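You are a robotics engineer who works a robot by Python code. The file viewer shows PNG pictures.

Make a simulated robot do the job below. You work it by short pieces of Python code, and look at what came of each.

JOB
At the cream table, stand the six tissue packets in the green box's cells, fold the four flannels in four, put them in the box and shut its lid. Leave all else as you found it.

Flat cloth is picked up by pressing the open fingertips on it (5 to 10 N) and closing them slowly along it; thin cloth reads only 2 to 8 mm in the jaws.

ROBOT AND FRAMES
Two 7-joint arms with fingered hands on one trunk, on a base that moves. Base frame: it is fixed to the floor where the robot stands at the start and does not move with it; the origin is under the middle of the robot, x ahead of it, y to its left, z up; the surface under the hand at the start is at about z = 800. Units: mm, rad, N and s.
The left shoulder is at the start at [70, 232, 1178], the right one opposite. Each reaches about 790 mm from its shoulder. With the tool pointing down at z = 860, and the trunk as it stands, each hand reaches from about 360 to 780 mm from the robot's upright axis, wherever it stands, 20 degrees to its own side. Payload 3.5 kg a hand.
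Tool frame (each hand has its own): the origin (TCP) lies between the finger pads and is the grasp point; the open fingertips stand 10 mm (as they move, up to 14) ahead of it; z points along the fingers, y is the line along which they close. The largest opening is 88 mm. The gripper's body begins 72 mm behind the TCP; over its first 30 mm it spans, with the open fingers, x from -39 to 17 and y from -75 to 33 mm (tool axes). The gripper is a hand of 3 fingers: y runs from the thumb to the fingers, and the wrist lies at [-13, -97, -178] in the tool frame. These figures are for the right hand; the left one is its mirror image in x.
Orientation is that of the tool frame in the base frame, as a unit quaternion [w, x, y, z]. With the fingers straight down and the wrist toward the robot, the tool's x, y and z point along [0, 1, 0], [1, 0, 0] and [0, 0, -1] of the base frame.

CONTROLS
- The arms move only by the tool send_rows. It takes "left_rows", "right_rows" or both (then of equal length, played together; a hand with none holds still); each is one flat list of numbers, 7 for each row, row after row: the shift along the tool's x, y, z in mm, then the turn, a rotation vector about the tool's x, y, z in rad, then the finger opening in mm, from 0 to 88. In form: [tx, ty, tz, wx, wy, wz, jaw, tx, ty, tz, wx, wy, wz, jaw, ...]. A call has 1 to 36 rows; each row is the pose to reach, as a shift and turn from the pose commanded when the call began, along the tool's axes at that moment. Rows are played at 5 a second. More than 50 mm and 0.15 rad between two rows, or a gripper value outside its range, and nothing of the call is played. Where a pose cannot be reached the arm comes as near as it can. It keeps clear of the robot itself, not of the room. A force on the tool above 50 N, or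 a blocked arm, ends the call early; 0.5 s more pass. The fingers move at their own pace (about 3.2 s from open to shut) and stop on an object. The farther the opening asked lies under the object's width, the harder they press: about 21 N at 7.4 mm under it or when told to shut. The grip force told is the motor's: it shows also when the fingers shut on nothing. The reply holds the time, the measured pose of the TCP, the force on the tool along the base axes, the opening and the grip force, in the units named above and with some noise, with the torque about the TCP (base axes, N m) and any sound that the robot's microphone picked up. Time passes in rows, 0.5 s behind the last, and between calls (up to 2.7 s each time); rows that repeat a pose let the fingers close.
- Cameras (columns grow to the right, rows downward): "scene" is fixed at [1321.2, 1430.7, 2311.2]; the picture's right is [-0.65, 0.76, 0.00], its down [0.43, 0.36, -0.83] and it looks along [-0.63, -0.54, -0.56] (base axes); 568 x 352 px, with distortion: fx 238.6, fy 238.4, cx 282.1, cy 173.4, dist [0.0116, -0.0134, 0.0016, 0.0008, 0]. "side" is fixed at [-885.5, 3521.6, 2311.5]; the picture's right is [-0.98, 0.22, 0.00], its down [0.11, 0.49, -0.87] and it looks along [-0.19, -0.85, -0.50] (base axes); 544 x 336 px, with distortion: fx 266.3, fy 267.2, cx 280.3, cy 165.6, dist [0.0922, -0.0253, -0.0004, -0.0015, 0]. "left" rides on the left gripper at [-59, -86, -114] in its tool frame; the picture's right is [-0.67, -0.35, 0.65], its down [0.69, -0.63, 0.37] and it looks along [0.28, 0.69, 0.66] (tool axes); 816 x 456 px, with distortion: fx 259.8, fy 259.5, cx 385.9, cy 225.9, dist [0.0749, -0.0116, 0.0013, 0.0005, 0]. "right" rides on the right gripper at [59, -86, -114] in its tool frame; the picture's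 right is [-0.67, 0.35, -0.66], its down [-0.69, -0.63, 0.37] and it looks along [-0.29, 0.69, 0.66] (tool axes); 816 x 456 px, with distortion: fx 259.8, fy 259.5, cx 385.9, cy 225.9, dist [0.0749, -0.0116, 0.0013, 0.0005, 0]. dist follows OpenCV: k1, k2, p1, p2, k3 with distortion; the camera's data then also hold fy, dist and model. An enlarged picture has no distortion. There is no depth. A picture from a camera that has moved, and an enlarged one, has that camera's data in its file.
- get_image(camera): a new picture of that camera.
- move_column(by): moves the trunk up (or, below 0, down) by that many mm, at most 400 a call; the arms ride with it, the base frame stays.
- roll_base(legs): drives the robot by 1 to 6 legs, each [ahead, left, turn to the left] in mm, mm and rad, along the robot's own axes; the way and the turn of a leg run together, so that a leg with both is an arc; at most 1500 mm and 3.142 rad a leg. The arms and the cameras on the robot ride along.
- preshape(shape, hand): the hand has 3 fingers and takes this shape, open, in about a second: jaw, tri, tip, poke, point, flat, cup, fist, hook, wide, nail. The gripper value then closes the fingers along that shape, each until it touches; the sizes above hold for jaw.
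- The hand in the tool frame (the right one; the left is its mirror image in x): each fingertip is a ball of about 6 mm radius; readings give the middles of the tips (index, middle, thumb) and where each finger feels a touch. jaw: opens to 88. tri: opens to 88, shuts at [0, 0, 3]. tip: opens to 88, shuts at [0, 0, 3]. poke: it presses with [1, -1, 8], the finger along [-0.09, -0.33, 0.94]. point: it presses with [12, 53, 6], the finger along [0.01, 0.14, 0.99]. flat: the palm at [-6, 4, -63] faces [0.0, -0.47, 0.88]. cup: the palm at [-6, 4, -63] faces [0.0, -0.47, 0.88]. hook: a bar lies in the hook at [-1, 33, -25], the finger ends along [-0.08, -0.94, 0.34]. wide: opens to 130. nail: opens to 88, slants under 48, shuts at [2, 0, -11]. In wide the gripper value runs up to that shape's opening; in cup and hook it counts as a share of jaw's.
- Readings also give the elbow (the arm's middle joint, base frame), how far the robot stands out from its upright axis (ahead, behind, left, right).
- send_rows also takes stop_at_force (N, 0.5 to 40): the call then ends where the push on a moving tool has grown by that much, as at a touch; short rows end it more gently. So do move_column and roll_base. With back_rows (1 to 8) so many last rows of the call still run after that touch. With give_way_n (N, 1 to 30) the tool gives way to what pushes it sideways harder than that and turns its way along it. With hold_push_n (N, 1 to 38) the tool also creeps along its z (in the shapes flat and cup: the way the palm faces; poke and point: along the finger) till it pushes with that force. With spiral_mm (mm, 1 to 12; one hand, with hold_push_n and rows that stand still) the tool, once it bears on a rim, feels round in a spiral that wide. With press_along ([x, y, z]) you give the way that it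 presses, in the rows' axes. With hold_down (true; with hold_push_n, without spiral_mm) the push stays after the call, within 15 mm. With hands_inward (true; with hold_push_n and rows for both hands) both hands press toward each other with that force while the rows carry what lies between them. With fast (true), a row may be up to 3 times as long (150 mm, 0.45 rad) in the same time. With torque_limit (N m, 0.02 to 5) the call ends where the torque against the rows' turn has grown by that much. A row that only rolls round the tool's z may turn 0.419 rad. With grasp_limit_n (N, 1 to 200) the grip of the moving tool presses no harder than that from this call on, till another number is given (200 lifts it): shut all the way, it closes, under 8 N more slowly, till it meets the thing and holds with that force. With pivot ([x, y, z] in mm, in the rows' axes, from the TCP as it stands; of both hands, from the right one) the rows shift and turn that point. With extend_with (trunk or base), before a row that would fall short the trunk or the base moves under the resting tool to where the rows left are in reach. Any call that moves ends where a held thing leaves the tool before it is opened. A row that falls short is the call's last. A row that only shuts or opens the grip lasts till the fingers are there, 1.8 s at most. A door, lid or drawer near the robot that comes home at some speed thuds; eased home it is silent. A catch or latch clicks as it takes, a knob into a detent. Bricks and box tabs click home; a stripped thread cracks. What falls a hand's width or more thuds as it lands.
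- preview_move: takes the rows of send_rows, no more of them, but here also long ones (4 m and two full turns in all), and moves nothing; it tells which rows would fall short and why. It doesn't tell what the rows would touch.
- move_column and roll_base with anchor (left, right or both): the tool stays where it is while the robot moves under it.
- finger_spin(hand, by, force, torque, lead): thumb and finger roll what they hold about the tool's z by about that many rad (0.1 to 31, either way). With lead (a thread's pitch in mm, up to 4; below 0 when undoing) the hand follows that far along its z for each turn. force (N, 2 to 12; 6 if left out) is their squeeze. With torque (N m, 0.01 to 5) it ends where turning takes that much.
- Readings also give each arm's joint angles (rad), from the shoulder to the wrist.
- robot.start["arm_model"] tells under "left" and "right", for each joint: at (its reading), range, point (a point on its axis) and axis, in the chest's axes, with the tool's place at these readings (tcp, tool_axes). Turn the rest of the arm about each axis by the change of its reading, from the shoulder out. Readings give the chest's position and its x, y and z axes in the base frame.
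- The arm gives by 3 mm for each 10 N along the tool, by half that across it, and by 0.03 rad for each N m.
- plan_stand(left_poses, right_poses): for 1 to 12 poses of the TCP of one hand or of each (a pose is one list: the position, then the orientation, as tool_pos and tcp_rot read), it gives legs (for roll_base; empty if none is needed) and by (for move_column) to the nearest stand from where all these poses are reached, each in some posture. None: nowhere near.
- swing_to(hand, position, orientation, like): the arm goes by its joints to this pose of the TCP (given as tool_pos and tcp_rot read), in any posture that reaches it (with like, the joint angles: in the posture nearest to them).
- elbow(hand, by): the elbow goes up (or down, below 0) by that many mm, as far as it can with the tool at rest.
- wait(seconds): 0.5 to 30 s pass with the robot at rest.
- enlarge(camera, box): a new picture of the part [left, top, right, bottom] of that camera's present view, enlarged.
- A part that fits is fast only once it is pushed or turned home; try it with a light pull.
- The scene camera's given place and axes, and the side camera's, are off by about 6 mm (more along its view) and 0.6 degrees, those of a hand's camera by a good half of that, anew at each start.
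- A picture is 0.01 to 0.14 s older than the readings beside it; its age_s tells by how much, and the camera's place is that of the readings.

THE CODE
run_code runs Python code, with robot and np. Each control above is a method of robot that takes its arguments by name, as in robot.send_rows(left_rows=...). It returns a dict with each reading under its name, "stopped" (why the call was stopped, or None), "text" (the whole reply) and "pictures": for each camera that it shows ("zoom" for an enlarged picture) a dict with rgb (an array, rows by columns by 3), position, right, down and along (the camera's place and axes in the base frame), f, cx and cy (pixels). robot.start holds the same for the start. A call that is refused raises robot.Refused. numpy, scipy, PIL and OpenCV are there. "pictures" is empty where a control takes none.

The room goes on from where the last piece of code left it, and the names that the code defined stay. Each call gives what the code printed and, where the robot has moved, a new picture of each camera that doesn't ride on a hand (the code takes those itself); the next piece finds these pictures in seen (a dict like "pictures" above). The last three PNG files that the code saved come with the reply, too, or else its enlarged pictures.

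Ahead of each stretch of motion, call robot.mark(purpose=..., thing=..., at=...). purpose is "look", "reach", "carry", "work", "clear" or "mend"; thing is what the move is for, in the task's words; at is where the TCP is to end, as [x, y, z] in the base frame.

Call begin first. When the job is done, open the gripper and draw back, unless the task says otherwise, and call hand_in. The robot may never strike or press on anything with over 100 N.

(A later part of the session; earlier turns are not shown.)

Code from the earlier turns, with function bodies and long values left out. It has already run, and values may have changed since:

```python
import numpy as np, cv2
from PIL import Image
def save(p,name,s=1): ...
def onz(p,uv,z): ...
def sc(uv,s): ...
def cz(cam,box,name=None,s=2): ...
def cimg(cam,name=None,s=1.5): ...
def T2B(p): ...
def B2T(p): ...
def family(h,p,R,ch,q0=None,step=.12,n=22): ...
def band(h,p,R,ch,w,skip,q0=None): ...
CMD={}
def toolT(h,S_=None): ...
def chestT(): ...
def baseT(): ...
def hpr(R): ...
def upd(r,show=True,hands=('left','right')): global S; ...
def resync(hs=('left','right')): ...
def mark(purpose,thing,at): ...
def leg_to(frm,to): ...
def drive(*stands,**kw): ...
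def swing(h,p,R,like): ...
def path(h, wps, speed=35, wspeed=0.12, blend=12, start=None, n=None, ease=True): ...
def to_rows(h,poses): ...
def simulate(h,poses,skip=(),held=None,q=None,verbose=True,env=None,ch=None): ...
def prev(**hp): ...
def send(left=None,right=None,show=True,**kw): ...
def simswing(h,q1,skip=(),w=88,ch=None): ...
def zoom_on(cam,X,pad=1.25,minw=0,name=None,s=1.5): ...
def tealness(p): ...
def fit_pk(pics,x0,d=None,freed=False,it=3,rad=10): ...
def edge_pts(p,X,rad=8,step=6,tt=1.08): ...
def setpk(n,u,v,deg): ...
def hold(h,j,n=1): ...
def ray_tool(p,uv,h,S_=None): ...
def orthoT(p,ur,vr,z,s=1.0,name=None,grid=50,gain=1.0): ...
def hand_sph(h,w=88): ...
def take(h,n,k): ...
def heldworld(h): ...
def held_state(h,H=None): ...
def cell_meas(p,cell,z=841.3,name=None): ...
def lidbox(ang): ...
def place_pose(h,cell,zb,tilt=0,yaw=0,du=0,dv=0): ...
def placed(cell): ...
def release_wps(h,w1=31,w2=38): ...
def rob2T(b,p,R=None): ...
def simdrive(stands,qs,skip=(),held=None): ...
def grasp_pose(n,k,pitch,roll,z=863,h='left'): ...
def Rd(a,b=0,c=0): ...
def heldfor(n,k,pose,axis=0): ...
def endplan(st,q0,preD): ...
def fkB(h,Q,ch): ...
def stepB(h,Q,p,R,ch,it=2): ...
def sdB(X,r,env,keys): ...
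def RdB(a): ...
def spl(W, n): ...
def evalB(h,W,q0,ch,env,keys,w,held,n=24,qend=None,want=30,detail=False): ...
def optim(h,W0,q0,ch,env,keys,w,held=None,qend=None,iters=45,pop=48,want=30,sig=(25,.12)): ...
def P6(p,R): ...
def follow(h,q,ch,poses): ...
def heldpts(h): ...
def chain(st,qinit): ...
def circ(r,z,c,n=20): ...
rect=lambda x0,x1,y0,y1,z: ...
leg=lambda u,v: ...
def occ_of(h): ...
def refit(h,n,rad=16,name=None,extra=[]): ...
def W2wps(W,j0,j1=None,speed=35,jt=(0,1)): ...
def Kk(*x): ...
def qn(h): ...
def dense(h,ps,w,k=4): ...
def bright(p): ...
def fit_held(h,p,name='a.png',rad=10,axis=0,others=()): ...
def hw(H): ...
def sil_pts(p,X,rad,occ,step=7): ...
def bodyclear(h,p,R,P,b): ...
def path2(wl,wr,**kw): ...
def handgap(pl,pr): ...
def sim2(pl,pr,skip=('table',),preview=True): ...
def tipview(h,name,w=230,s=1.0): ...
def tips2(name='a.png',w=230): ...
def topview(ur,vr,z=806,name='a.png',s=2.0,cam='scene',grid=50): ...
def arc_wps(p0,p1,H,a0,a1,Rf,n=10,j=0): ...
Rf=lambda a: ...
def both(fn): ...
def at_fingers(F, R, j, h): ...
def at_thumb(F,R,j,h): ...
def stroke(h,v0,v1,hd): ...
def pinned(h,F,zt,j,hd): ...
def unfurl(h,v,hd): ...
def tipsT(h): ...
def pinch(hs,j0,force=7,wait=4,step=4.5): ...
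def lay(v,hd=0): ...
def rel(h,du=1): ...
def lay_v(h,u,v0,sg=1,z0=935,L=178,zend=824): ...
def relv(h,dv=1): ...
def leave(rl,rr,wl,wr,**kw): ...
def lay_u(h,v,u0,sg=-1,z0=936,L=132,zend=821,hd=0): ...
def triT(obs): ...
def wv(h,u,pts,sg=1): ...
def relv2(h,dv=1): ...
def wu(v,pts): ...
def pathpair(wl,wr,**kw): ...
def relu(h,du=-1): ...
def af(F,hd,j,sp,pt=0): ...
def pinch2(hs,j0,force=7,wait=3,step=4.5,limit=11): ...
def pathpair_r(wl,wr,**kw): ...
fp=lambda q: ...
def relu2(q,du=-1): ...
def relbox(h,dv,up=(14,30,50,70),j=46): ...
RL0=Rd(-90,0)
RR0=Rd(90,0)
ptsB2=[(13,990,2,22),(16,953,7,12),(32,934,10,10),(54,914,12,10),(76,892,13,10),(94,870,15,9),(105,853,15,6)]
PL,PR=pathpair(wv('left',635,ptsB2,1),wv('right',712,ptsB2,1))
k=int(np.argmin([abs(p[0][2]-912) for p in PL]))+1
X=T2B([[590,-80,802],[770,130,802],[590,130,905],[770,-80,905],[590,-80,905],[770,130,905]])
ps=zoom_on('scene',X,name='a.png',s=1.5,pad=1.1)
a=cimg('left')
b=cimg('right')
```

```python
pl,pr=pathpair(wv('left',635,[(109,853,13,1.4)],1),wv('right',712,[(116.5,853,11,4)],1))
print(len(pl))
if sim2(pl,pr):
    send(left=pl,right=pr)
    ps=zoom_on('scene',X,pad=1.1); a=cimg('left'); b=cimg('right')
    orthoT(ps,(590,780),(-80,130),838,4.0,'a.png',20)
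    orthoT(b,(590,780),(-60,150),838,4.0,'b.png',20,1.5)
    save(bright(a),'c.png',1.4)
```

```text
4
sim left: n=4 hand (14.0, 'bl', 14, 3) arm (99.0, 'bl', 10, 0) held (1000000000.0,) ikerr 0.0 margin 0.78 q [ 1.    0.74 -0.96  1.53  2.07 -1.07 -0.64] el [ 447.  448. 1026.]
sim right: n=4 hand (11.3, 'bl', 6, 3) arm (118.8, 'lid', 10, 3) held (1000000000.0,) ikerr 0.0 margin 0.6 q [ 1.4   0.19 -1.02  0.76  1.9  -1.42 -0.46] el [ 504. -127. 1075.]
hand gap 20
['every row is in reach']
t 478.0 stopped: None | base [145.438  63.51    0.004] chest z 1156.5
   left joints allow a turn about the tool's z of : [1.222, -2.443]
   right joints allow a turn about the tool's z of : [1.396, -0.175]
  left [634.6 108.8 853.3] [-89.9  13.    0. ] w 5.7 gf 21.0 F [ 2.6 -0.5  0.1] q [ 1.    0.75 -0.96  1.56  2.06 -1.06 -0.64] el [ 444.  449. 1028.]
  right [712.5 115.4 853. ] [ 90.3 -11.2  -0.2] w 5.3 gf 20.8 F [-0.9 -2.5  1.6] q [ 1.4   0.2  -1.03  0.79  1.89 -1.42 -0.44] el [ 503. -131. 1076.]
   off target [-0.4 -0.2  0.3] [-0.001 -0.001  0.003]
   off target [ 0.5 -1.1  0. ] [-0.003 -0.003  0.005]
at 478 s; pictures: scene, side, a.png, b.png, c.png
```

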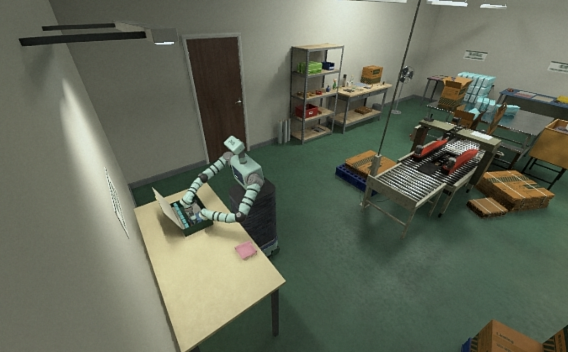

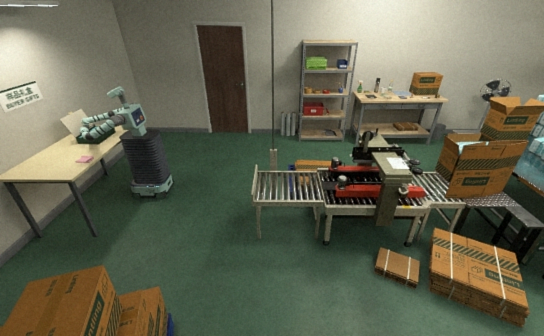

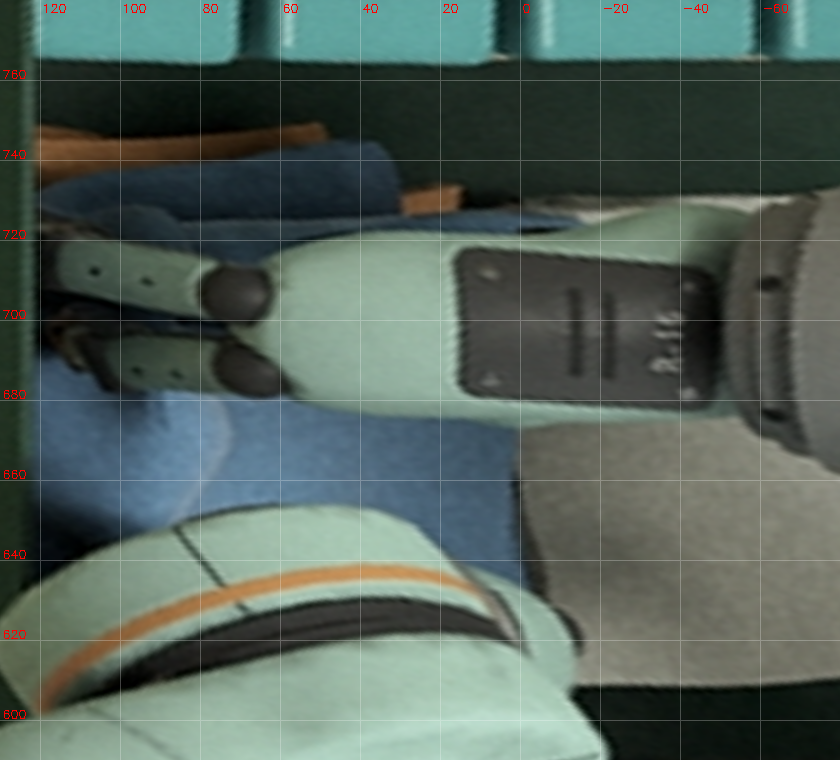

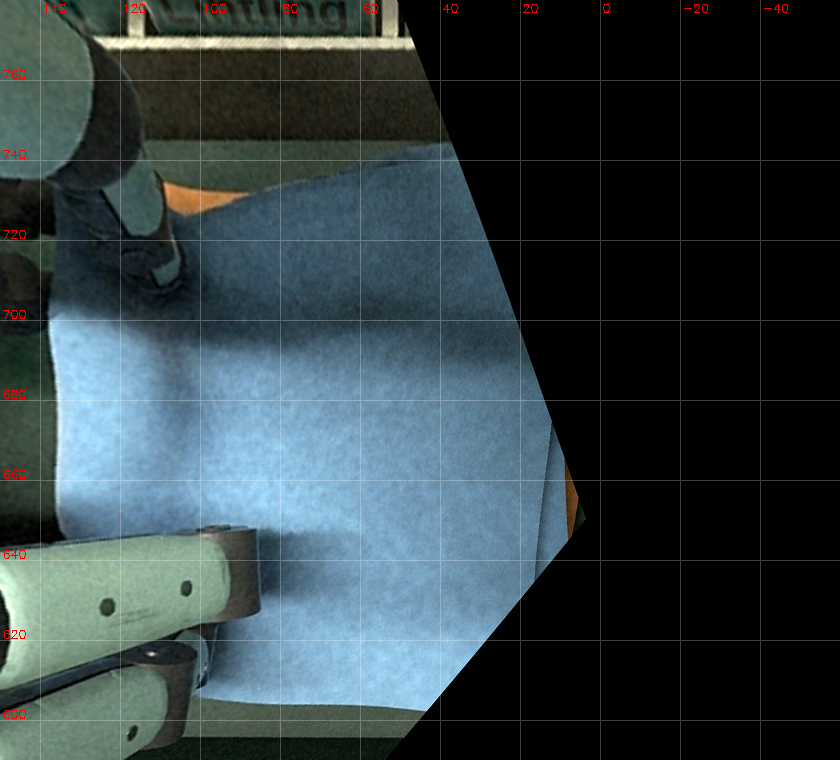

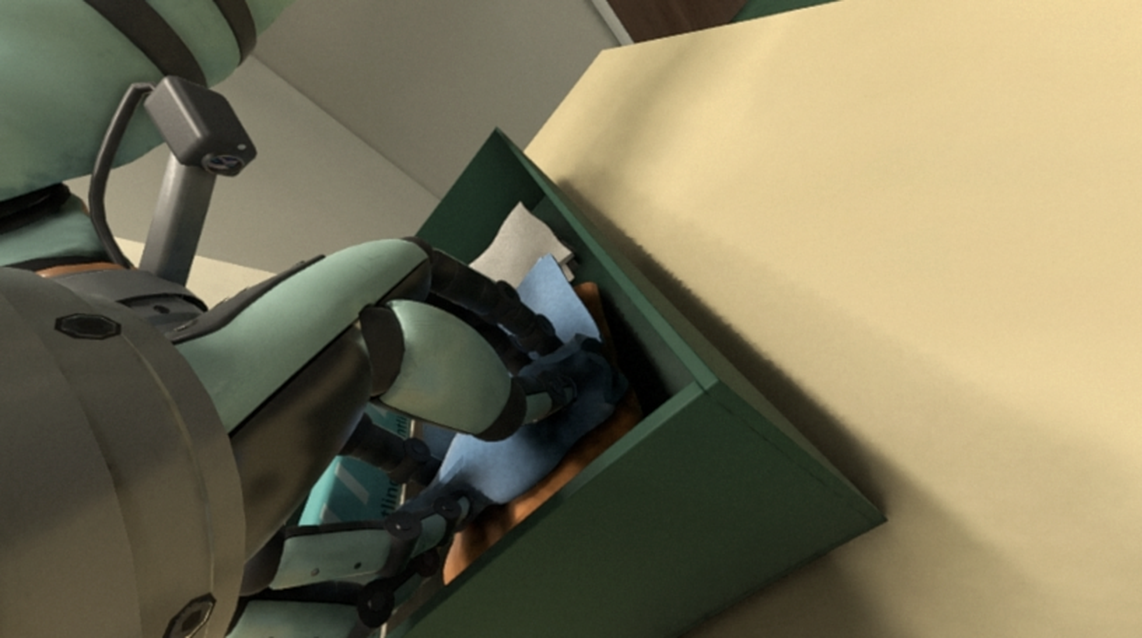

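```python
mark('clear','blue flannel',[675,106,905])
def rel2(h,sg,seq):
    p_=CMD[h][0]; return [(wv(h,p_[0],[(p_[1]+dv,p_[2]+dz,pt,1)],sg)[0][0],wv(h,p_[0],[(0,0,pt,1)],sg)[0][1],j) for dv,dz,pt,j in seq]
pl=rel2('left',1,[(0,.5,13,16),(0,1,12,24),(0,2,11,32),(0,4,10,38),(0,8,9,38),(0,16,7,38),(0,28,4,38),(0,42,1,38),(0,52,0,38)])
pr=rel2('right',1,[(-1,.5,11,16),(-2,1,10,24),(-3,2,9,32),(-4,4,8,38),(-4,8,7,38),(-4,16,5,38),(-4,28,3,38),(-5,42,1,38),(-6,52,0,38)])
if sim2(pl,pr):
    send(left=pl,right=pr)
    ps=zoom_on('scene',X,pad=1.1,name='a.png'); a=cimg('left'); b=cimg('right')
    save(bright(b),'b.png',1.4)
    save(bright(a),'c.png',1.4)
```

```text
sim left: n=9 hand (11.9, 'bl', 14, 2) arm (102.1, 'bl', 10, 0) held (1000000000.0,) ikerr 0.0 margin 0.79 q [ 1.24  0.79 -1.08  1.62  2.02 -1.21 -0.3 ] el [ 478.  438. 1088.]
sim right: n=9 hand (8.7, 'bl', 5, 3) arm (118.6, 'lid', 10, 2) held (1000000000.0,) ikerr 0.0 margin 0.6 q [ 1.35  0.34 -0.92  0.99  1.99 -1.4  -0.45] el [ 508. -175. 1076.]
hand gap 20
['every row is in reach']
t 480.3 stopped: None | base [145.438  63.51    0.004] chest z 1155.8
   left joints allow a turn about the tool's z of : [1.222, -2.269]
   right joints allow a turn about the tool's z of : [1.396, -0.349]
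  left [634.9 109.2 904.8] [-89.9  -0.1   0.1] w 37.1 gf 0.1 F [ 2.3 -0.4 -0.6] q [ 1.25  0.8  -1.1   1.64  2.02 -1.19 -0.29] el [ 476.  440. 1094.]
  right [712.3 109.9 905.1] [90.  -0.1 -0. ] w 37.9 gf 0.1 F [ 1.7  1.5 -1.7] q [ 1.36  0.36 -0.94  1.01  2.   -1.38 -0.43] el [ 507. -179. 1079.]
   off target [-0.1  0.2 -0.2] [ 0.002 -0.002  0.002]
   off target [ 0.3 -0.6  0.1] [-0.002 -0.    -0.   ]
at 480 s; pictures: scene, side, a.png, b.png, c.png
```

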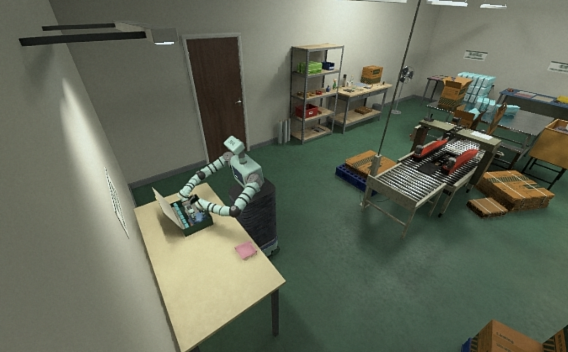

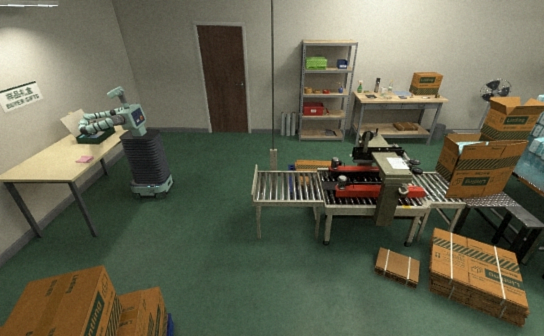

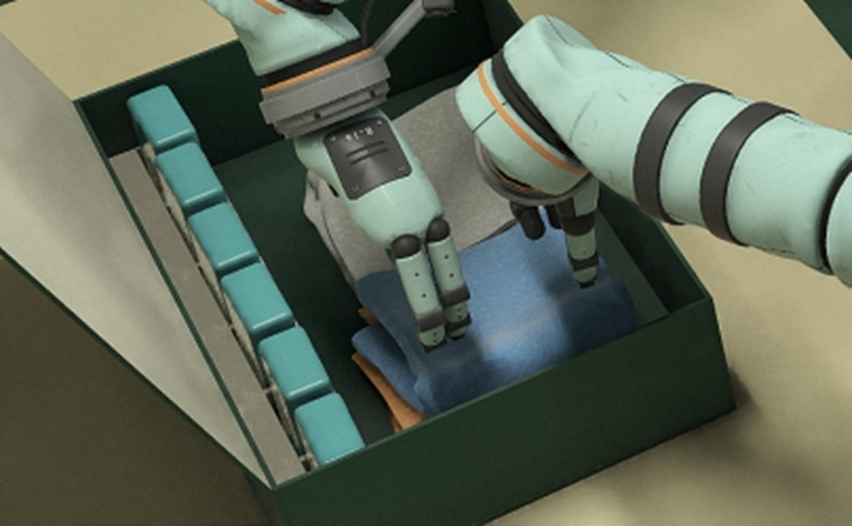

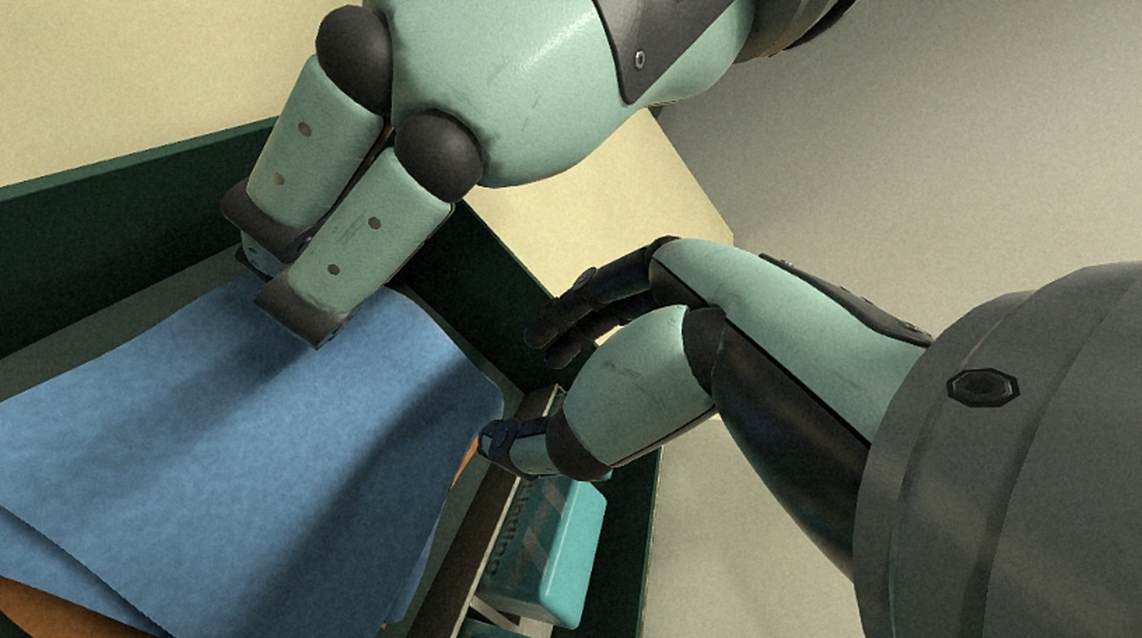

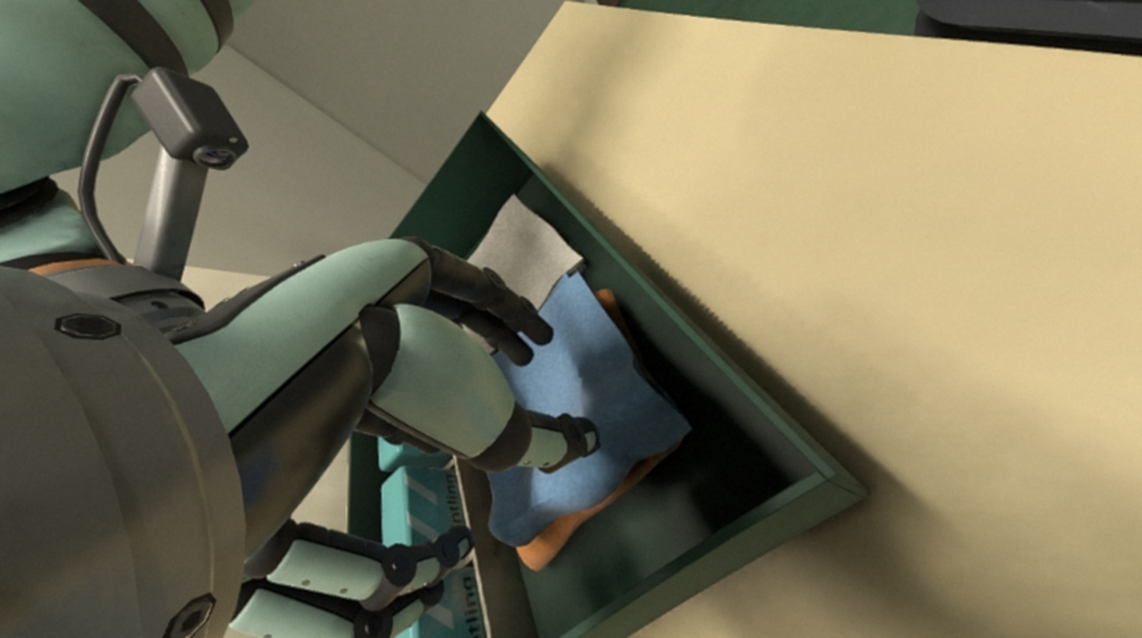

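```python
Xp=T2B([[410,515,802],[565,670,802],[410,670,830],[565,515,830]])
pp=zoom_on('scene',Xp,name='a.png',s=2,pad=1.1); pq=zoom_on('side',Xp,name='b.png',s=2,pad=1.1)
orthoT(pp,(400,580),(500,690),822,4.0,'c.png',20)
```

```text
at 480 s; pictures: a.png, b.png, c.png
```

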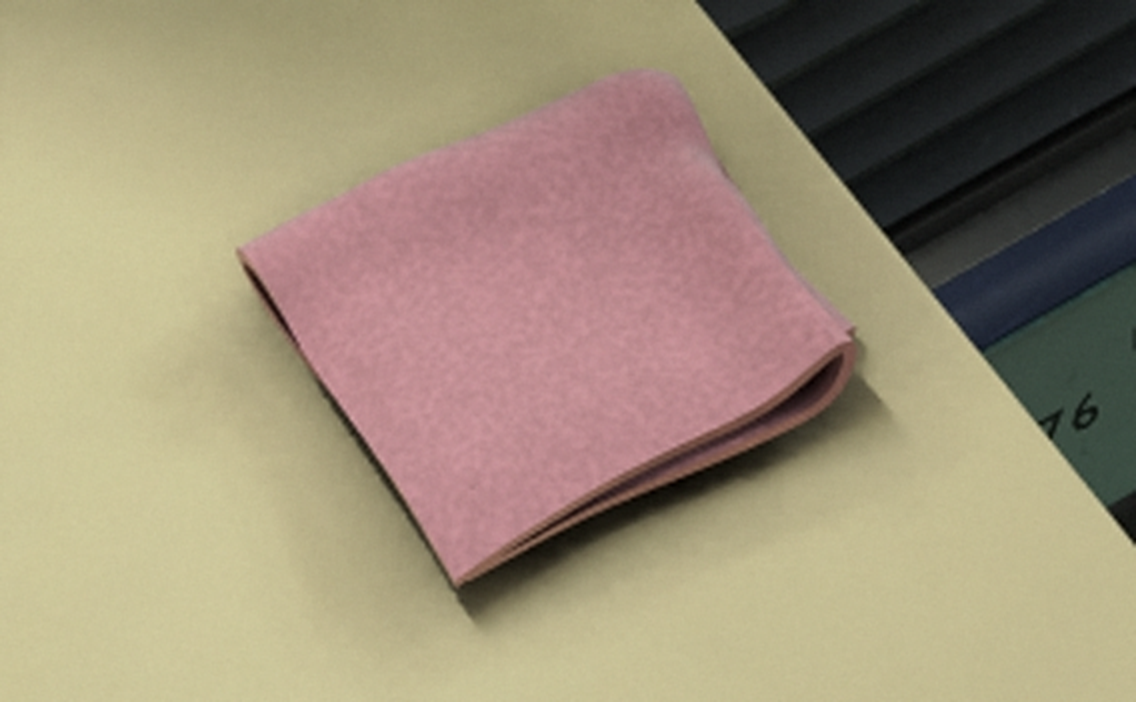

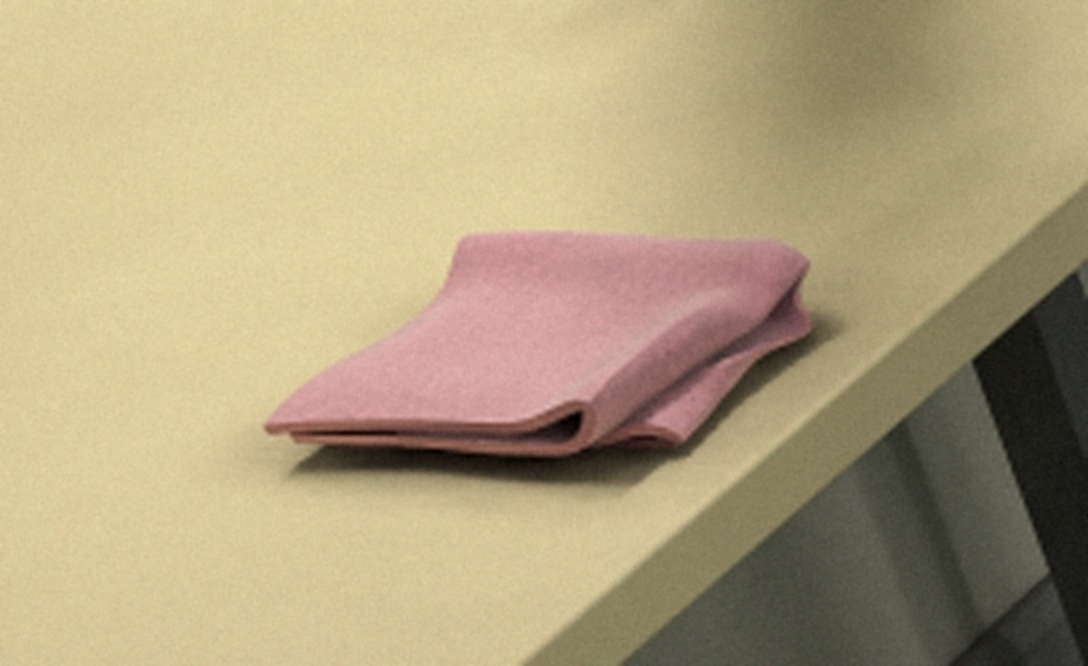

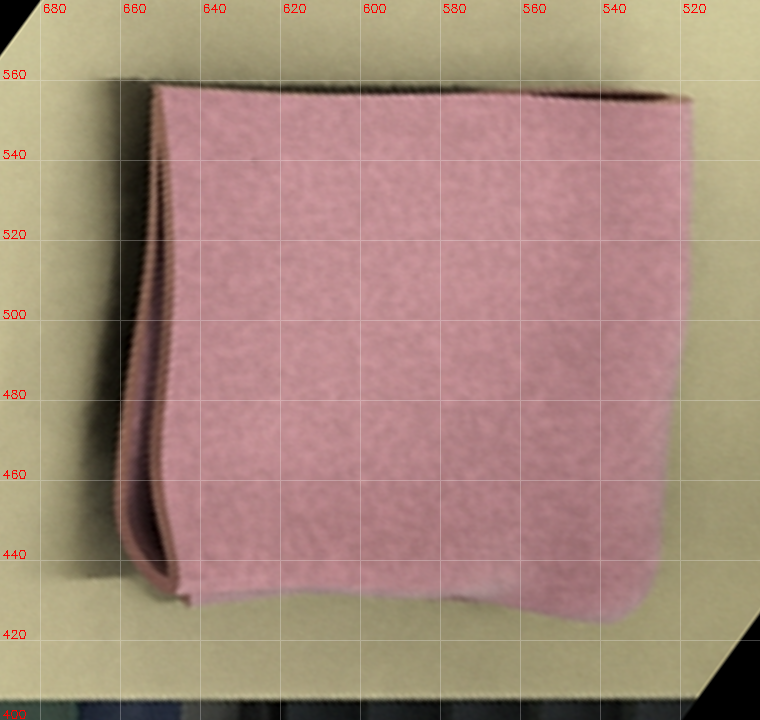

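```python
for nm,s_,d_ in (('top near',(850,340),(591,403)),('bot near',(853,330),(683,437)),('top far',(458,582),(268,430)),('spine far',(242,252),(462,240))):
    print(nm,triT([(pp,sc(s_,2)),(pq,sc(d_,2))]))
mark('reach','pink flannel',[487,545,815])
wl=[(np.array([629,102,926]),Rd(-90,-4),38,12)]; wr=[(np.array([708.5,100,926]),Rd(90,4),38,12)]
pl,pr=pathpair(wl,wr)
ql=simulate('left',pl,('table',)); qr=simulate('right',pr,('table',))
simdrive([(-36,508,0)],{'left':ql,'right':qr})
if sim2(pl,pr):
    send(left=pl,right=pr)
    drive((-36,508,0))
    pl_=cimg('left'); pr_=cimg('right')
    orthoT(pl_,(400,580),(490,690),818,3.5,'a.png',20)
    orthoT(pr_,(400,580),(490,690),818,3.5,'b.png',20)
    pb=zoom_on('scene',T2B([[577,-200,802],[819,178,802],[577,178,889],[819,-200,889]]),name='c.png',s=2,pad=1.05)
```

```text
top near (array([435.3, 652.5, 831.7]), array([0.1, 0.1]))
bot near (array([423.6, 632.4, 806.6]), array([0.2, 0.2]))
top far (array([556.2, 647.4, 817.1]), array([0., 0.]))
spine far (array([557.3, 526.6, 829.2]), array([1.6, 1.6]))
sim left: n=3 hand (40.6, 'bl', 2, 0) arm (163.0, 'bl', 10, 0) held (1000000000.0,) ikerr 0.0 margin 0.83 q [ 1.34  0.79 -1.14  1.65  2.03 -1.25 -0.19] el [ 489.  430. 1114.]
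sim right: n=3 hand (36.1, 'bl', 3, 0) arm (131.8, 'lid', 10, 0) held (1000000000.0,) ikerr 0.0 margin 0.77 q [ 1.33  0.42 -0.9   1.09  2.04 -1.38 -0.44] el [ 507. -200. 1077.]
left (25.3, 'bl', 0, [102.9, 167.2, 0.0])
right (26.5, 'bl', 2, [102.9, 167.2, 0.0])
body (55.4, 'table', 2, [139.4, 78.3, 0.0])
sim left: n=3 hand (40.6, 'bl', 2, 0) arm (163.0, 'bl', 10, 0) held (1000000000.0,) ikerr 0.0 margin 0.83 q [ 1.34  0.79 -1.14  1.65  2.03 -1.25 -0.19] el [ 489.  430. 1114.]
sim right: n=3 hand (36.1, 'bl', 3, 0) arm (131.8, 'lid', 10, 0) held (1000000000.0,) ikerr 0.0 margin 0.77 q [ 1.33  0.42 -0.9   1.09  2.04 -1.38 -0.44] el [ 507. -200. 1077.]
hand gap 22
['every row is in reach']
t 482.0 stopped: None | base [145.438  63.51    0.004] chest z 1155.8
   left joints allow a turn about the tool's z of : [1.222, -2.618]
   right joints allow a turn about the tool's z of : [1.396, -0.524]
  left [629.4 102.1 926. ] [-89.9  -3.9   0. ] w 37.2 gf 0.0 F [ 2.4 -1.1 -0.5] q [ 1.34  0.8  -1.14  1.66  2.03 -1.25 -0.18] el [ 487.  431. 1115.]
  right [708.2 100.4 926.2] [90.   4.1 -0.1] w 37.9 gf 0.1 F [-0.5 -1.8  0.1] q [ 1.33  0.43 -0.9   1.11  2.03 -1.38 -0.42] el [ 505. -202. 1078.]
   off target [0.4 0.1 0. ] [-0.001 -0.001  0.002]
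   off target [-0.3  0.4  0.2] [ 0.001 -0.002 -0.   ]
t 484.8 stopped: None | base [-38.36  521.929  -0.01 ] chest z 1155.9
  left [445.5 559.2 926.1] [-90.   -3.8   0.2] w 37.2 gf 0.0 F [ 1.6 -0.6 -0.3] q [ 1.34  0.79 -1.14  1.66  2.03 -1.25 -0.18] el [ 304.  885. 1115.]
  right [524.3 557.2 926.4] [89.9  3.8 -0. ] w 37.9 gf 0.0 F [ 0.5 -0.1  2.1] q [ 1.33  0.43 -0.9   1.11  2.04 -1.38 -0.43] el [ 320.  253. 1077.]
at 485 s; pictures: scene, side, a.png, b.png, c.png
```

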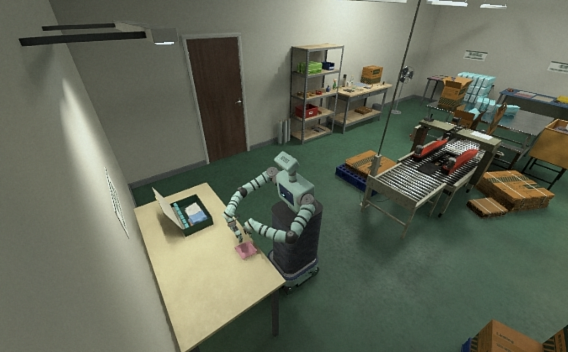

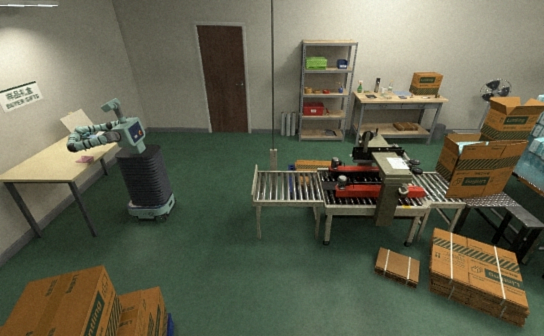

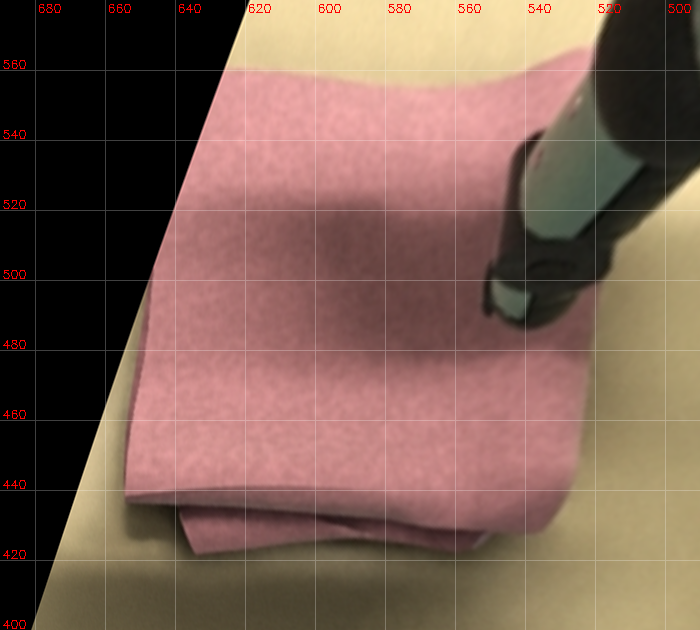

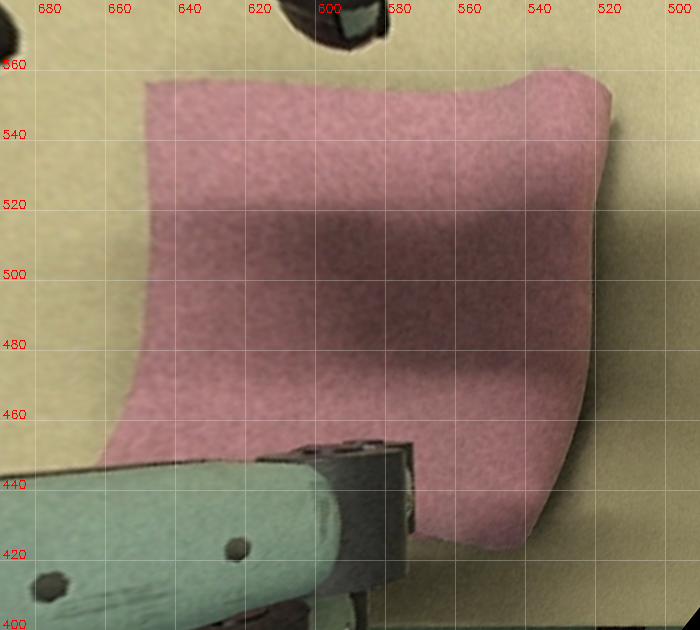

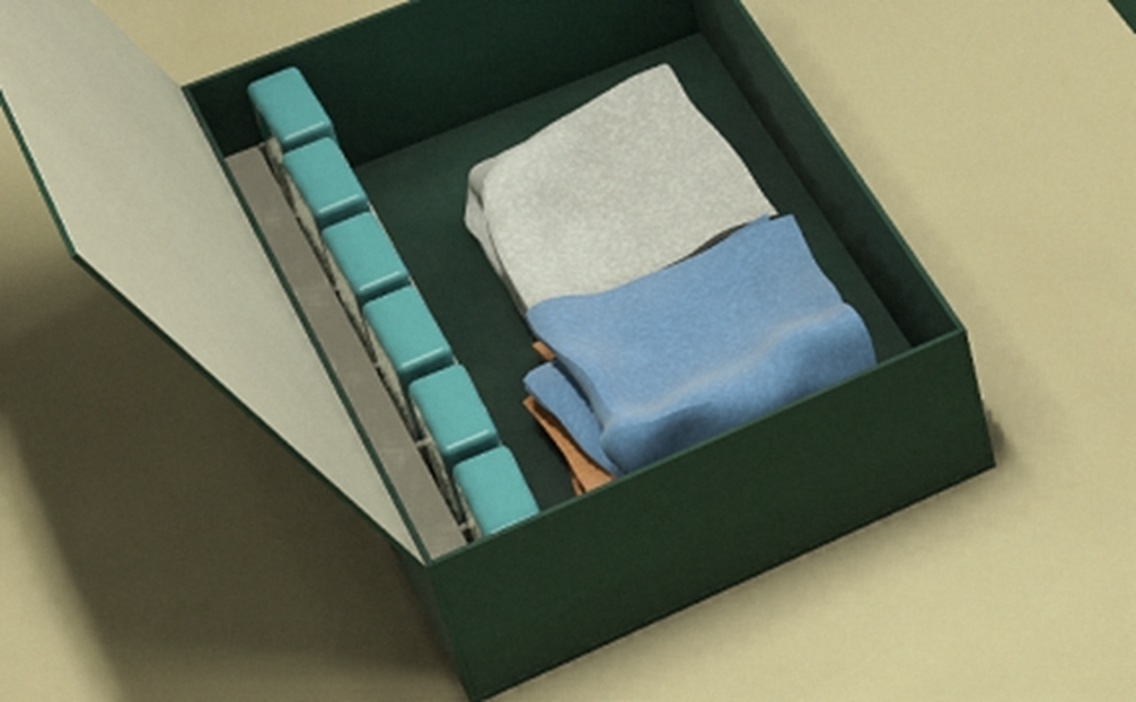

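```python
mark('reach','pink flannel',[487,544,818])
wl=[(np.array([447,549.5,880]),Rd(-90,-4),38,30),(np.array([447,549.5,830]),Rd(-90,-4),38,22)]
wr=[(np.array([526.5,539.5,880]),Rd(90,4),38,30),(np.array([526.5,539.5,828]),Rd(90,4),38,22)]
pl,pr=pathpair(wl,wr)
if sim2(pl,pr):
    send(left=pl,right=pr)
    pinch2(('left','right'),38,7,wait=4,limit=200)
    a=cz('left',[260,160,480,400],'a.png',1.5)
    b=cz('right',[150,130,450,360],'b.png',1.5)
    zoom_on('scene',T2B([[420,510,802],[570,660,802],[420,660,860],[570,510,860]]),name='c.png',s=1.5)
```

```text
sim left: n=5 hand (340.3, 'bf', 10, 2) arm (469.9, 'bf', 10, 4) held (1000000000.0,) ikerr 0.0 margin 0.86 q [ 1.19  0.66 -1.18  1.5   1.87 -1.14 -0.32] el [ 298.  867. 1056.]
sim right: n=5 hand (227.7, 'bf', 20, 4) arm (216.3, 'bl', 9, 4) held (1000000000.0,) ikerr 0.0 margin 0.74 q [ 1.19  0.34 -0.89  0.93  1.97 -1.29 -0.69] el [ 304.  269. 1031.]
hand gap 23
['every row is in reach']
t 486.9 stopped: None | base [-32.822 518.25   -0.003] chest z 1155.8
   left joints allow a turn about the tool's z of : [1.396, -2.269]
   right joints allow a turn about the tool's z of : [1.571, -0.349]
  left [447.3 548.8 830.3] [-90.   -3.9   0. ] w 37.2 gf 0.1 F [ 1.3 -0.9  0.6] q [ 1.19  0.68 -1.18  1.53  1.86 -1.14 -0.31] el [ 296.  868. 1058.]
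  right [527.3 539.1 828.5] [89.9  3.9 -0.1] w 37.9 gf 0.2 F [0.5 0.4 1.2] q [ 1.18  0.34 -0.89  0.96  1.95 -1.29 -0.66] el [ 303.  263. 1029.]
   off target [ 0.3 -0.7  0.3] [-0.001 -0.    -0.   ]
   off target [ 0.8 -0.4  0.5] [-0.001 -0.002 -0.002]
t 492.2 stopped: None | base [-32.822 518.25   -0.003] chest z 1155.9
   left_mean force : [1.78, -0.75, 4.99]
   right_mean force : [-0.57, 0.66, 5.06]
   left joints allow a turn about the tool's z of : [1.396, -2.269]
   right joints allow a turn about the tool's z of : [1.571, -0.349]
  left [446.8 549.7 820.4] [-90.   -3.9   0.1] w 10.5 gf 21.1 F [ 3.  -1.2  8.5] q [ 1.17  0.66 -1.18  1.51  1.85 -1.12 -0.34] el [ 293.  866. 1051.]
  right [526.  540.1 819.2] [90.1  4.3 -0.1] w 9.9 gf 21.2 F [-3.4 -0.2  7.2] q [ 1.18  0.32 -0.88  0.91  1.95 -1.28 -0.71] el [ 302.  268. 1025.]
   off target [-0.2  0.2 -9.6] [-0.001 -0.002 -0.   ]
   off target [-0.5  0.6 -8.8] [ 0.005 -0.002  0.002]
left tips [[441.4, 540.9, 817.6], [457.2, 538.0, 817.3], [446.6, 557.7, 819.6]]
right tips [[524.7, 552.4, 816.7], [535.4, 549.3, 817.0], [524.2, 534.4, 818.6]]
at 492 s; pictures: scene, side, a.png, b.png, c.png
```

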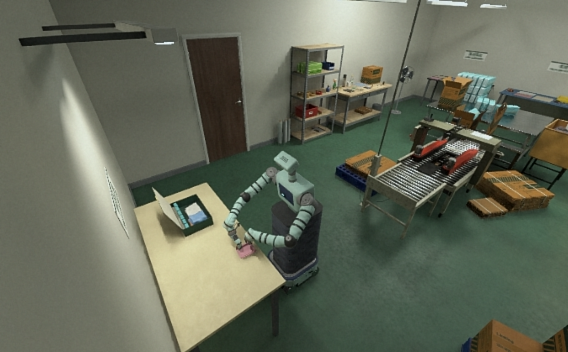

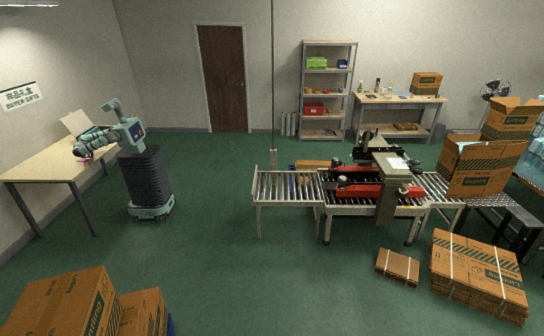

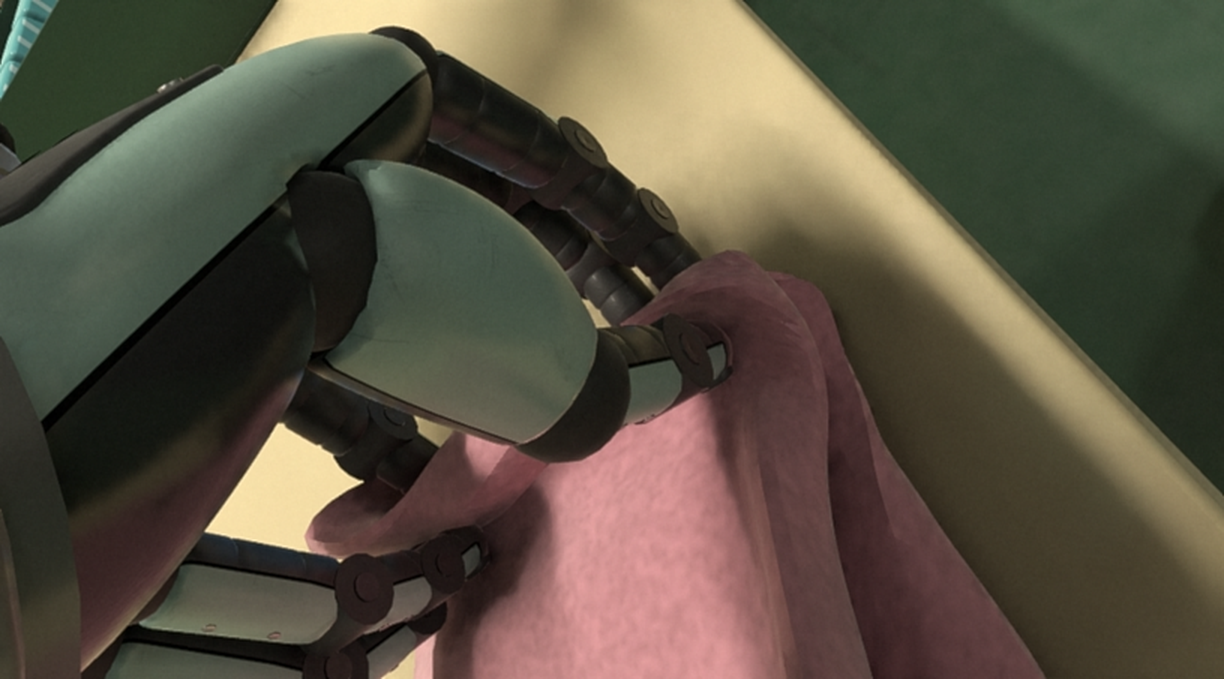

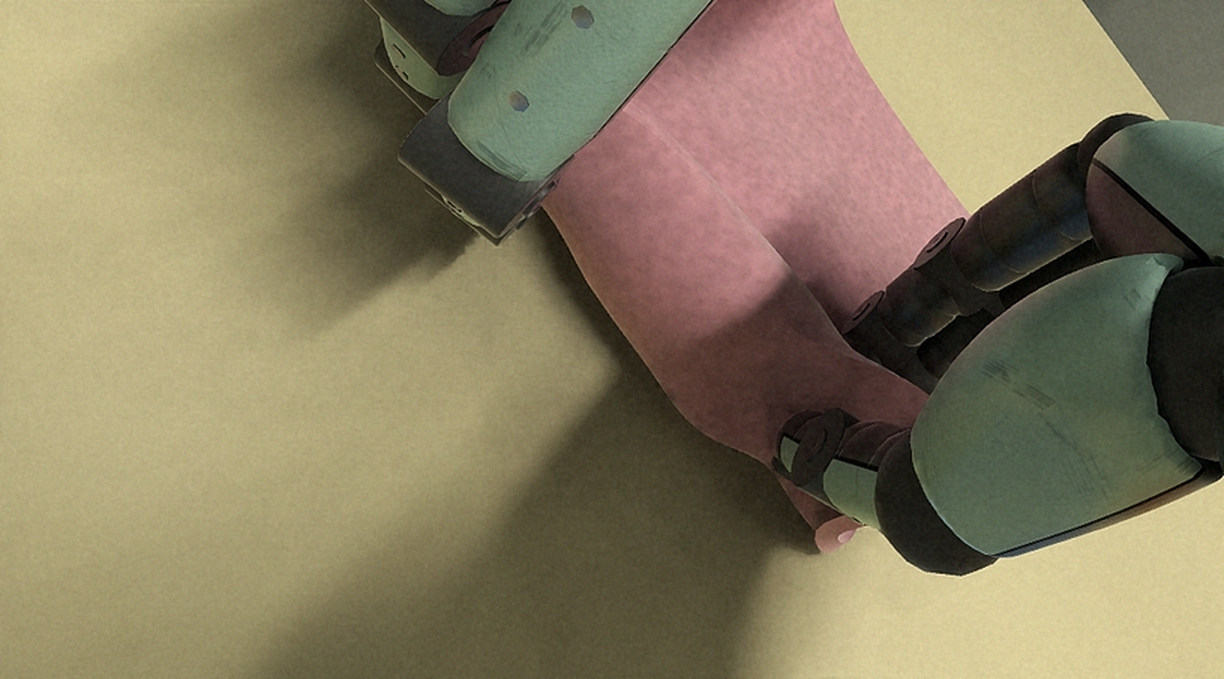

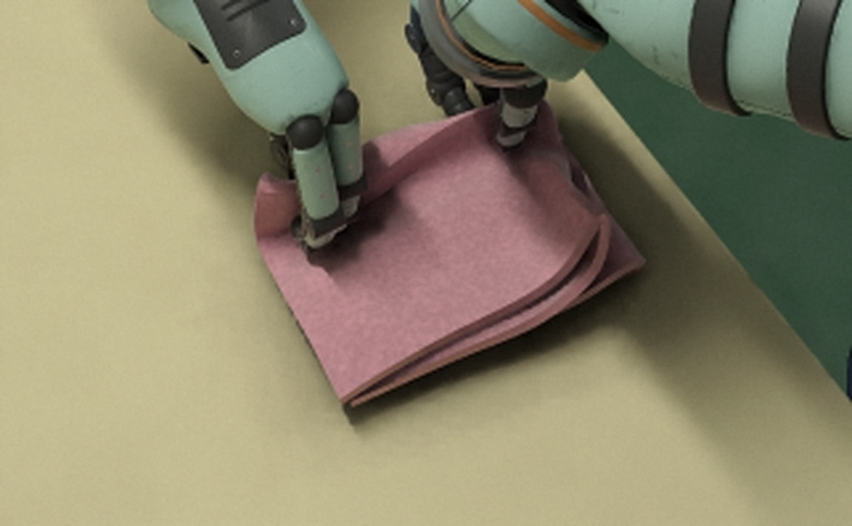

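```python
mark('carry','pink flannel',[668,-125,853])
wl=[(np.array([447.5,551,836]),CMD['left'][1],0,8),(np.array([448,558,880]),RL0,0,18),(np.array([448,572,955]),RL0,0,24)]
wr=[(np.array([525.5,544,836]),CMD['right'][1],0,8),(np.array([525.5,556,880]),RR0,0,18),(np.array([525.5,572,955]),RR0,0,24)]
pl,pr=pathpair(wl,wr)
if sim2(pl,pr):
    send(left=pl,right=pr)
    X=T2B([[410,520,802],[570,640,802],[410,640,965],[570,520,965],[410,520,965],[570,640,965]])
    ps=zoom_on('scene',X,name='a.png',s=1.5); pd=zoom_on('side',X,name='b.png',s=1.5)
    a=cimg('left'); b=cimg('right'); Image.fromarray(np.vstack([bright(a)['rgb'],bright(b)['rgb']])).save('c.png')
```

```text
sim left: n=9 hand (349.0, 'bf', 10, 0) arm (468.6, 'bf', 10, 0) held (1000000000.0,) ikerr 0.0 margin 0.74 q [ 1.32  0.86 -1.07  1.67  2.12 -1.27 -0.24] el [ 295.  904. 1120.]
sim right: n=9 hand (225.6, 'bl', 20, 0) arm (215.0, 'bf', 9, 0) held (1000000000.0,) ikerr 0.0 margin 0.71 q [ 1.43  0.36 -0.91  1.02  2.05 -1.47 -0.35] el [ 329.  281. 1102.]
hand gap 22
['every row is in reach']
t 495.1 stopped: None | base [-32.822 518.25   -0.003] chest z 1155.8
   left joints allow a turn about the tool's z of : [1.222, -2.793]
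   right joints allow a turn about the tool's z of : [1.396, -0.524]
  left [449.3 571.7 954. ] [-89.9  -0.2  -0.3] w 9.0 gf 21.6 F [ 1.2 -0.9 -0.7] q [ 1.32  0.86 -1.06  1.69  2.12 -1.27 -0.22] el [ 296.  903. 1121.]
  right [526.7 571.2 954.3] [89.9 -0.2 -0.1] w 9.5 gf 20.8 F [-1.5  0.2  1.2] q [ 1.42  0.37 -0.9   1.06  2.02 -1.48 -0.32] el [ 329.  276. 1100.]
   off target [ 1.3 -0.3 -1. ] [0.004 0.004 0.002]
   off target [ 1.2 -0.8 -0.7] [-0.004 -0.002 -0.002]
at 496 s; pictures: scene, side, a.png, b.png, c.png
```

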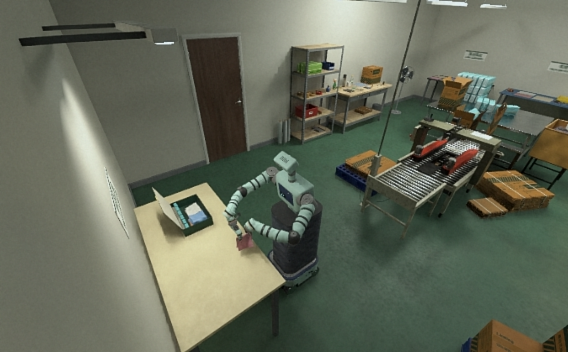

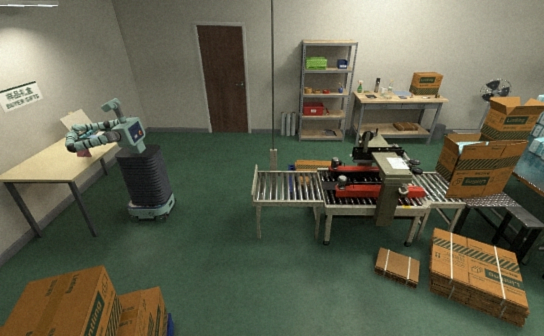

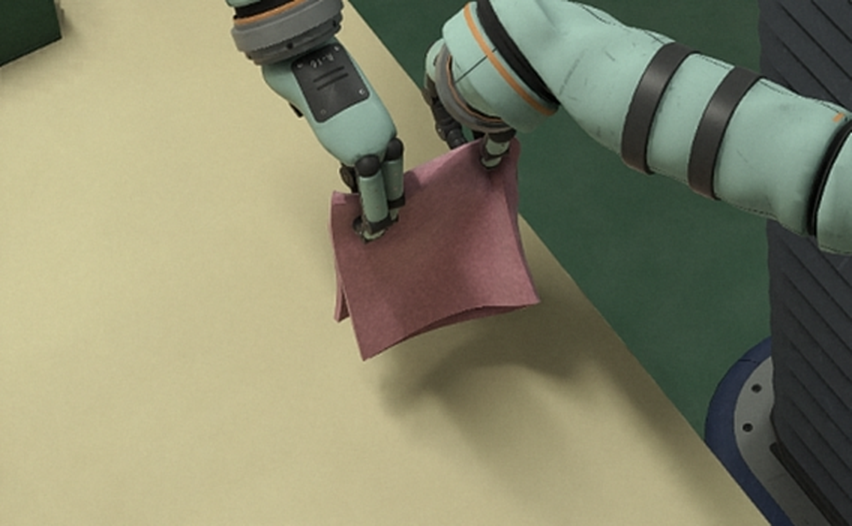

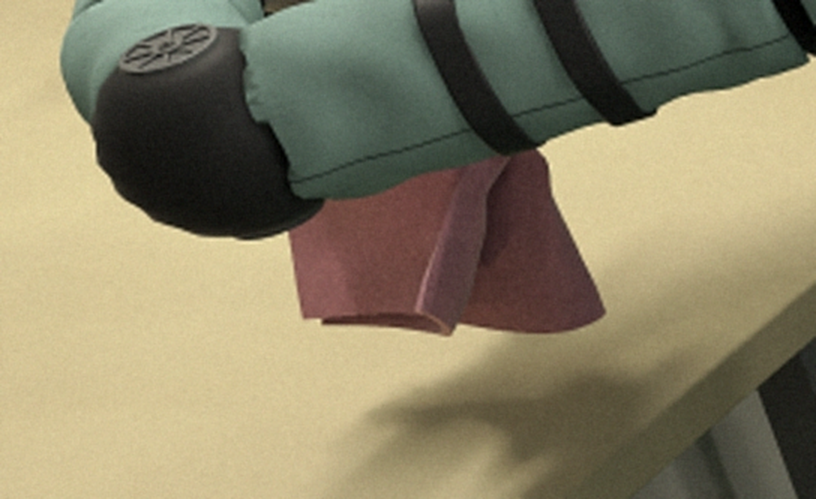

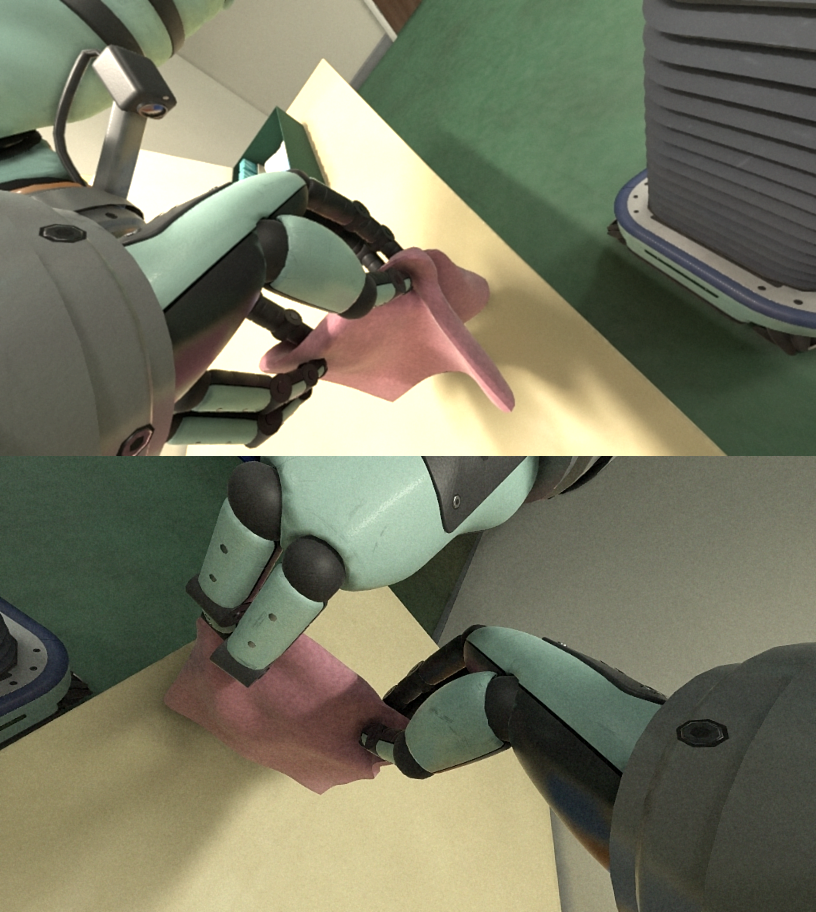

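```python
print('trail far',triT([(ps,sc((363,359),1.5)),(pd,sc((303,318),1.5)),(a,(393,401))]))
print('trail near',triT([(ps,sc((539,302),1.5)),(pd,sc((417,308),1.5))]),triT([(ps,sc((539,302),1.5)),(a,(510,411))]))
print('lead far',triT([(ps,sc((337,321),1.5)),(b,(321,794-456))]))
print('lead near',triT([(pd,sc((605,313),1.5)),(b,(165,702-456))]),triT([(pd,sc((605,313),1.5)),(a,(488,285))]))
Xb=T2B([[577,-200,802],[819,178,802],[577,178,889],[819,-200,889]])
pb=zoom_on('scene',Xb,pad=1.05); orthoT(pb,(580,790),(-200,140),835,3.4,'a.png',20)
pc=zoom_on('side',Xb,name='b.png',s=2,pad=1.05)
```

```text
trail far (array([553.8, 595.8, 856.7]), array([1.1, 0.3, 1. ]))
trail near (array([456.4, 644.2, 888.8]), array([0.3, 0.3])) (array([455.9, 643.1, 887. ]), array([0.1, 0.1]))
lead far (array([555.5, 560.2, 859.1]), array([1.8, 1.8]))
lead near (array([431.6, 554.9, 838.4]), array([1.1, 1.1])) (array([428.6, 563.8, 842. ]), array([1.9, 1.9]))
at 496 s; pictures: a.png, b.png
```

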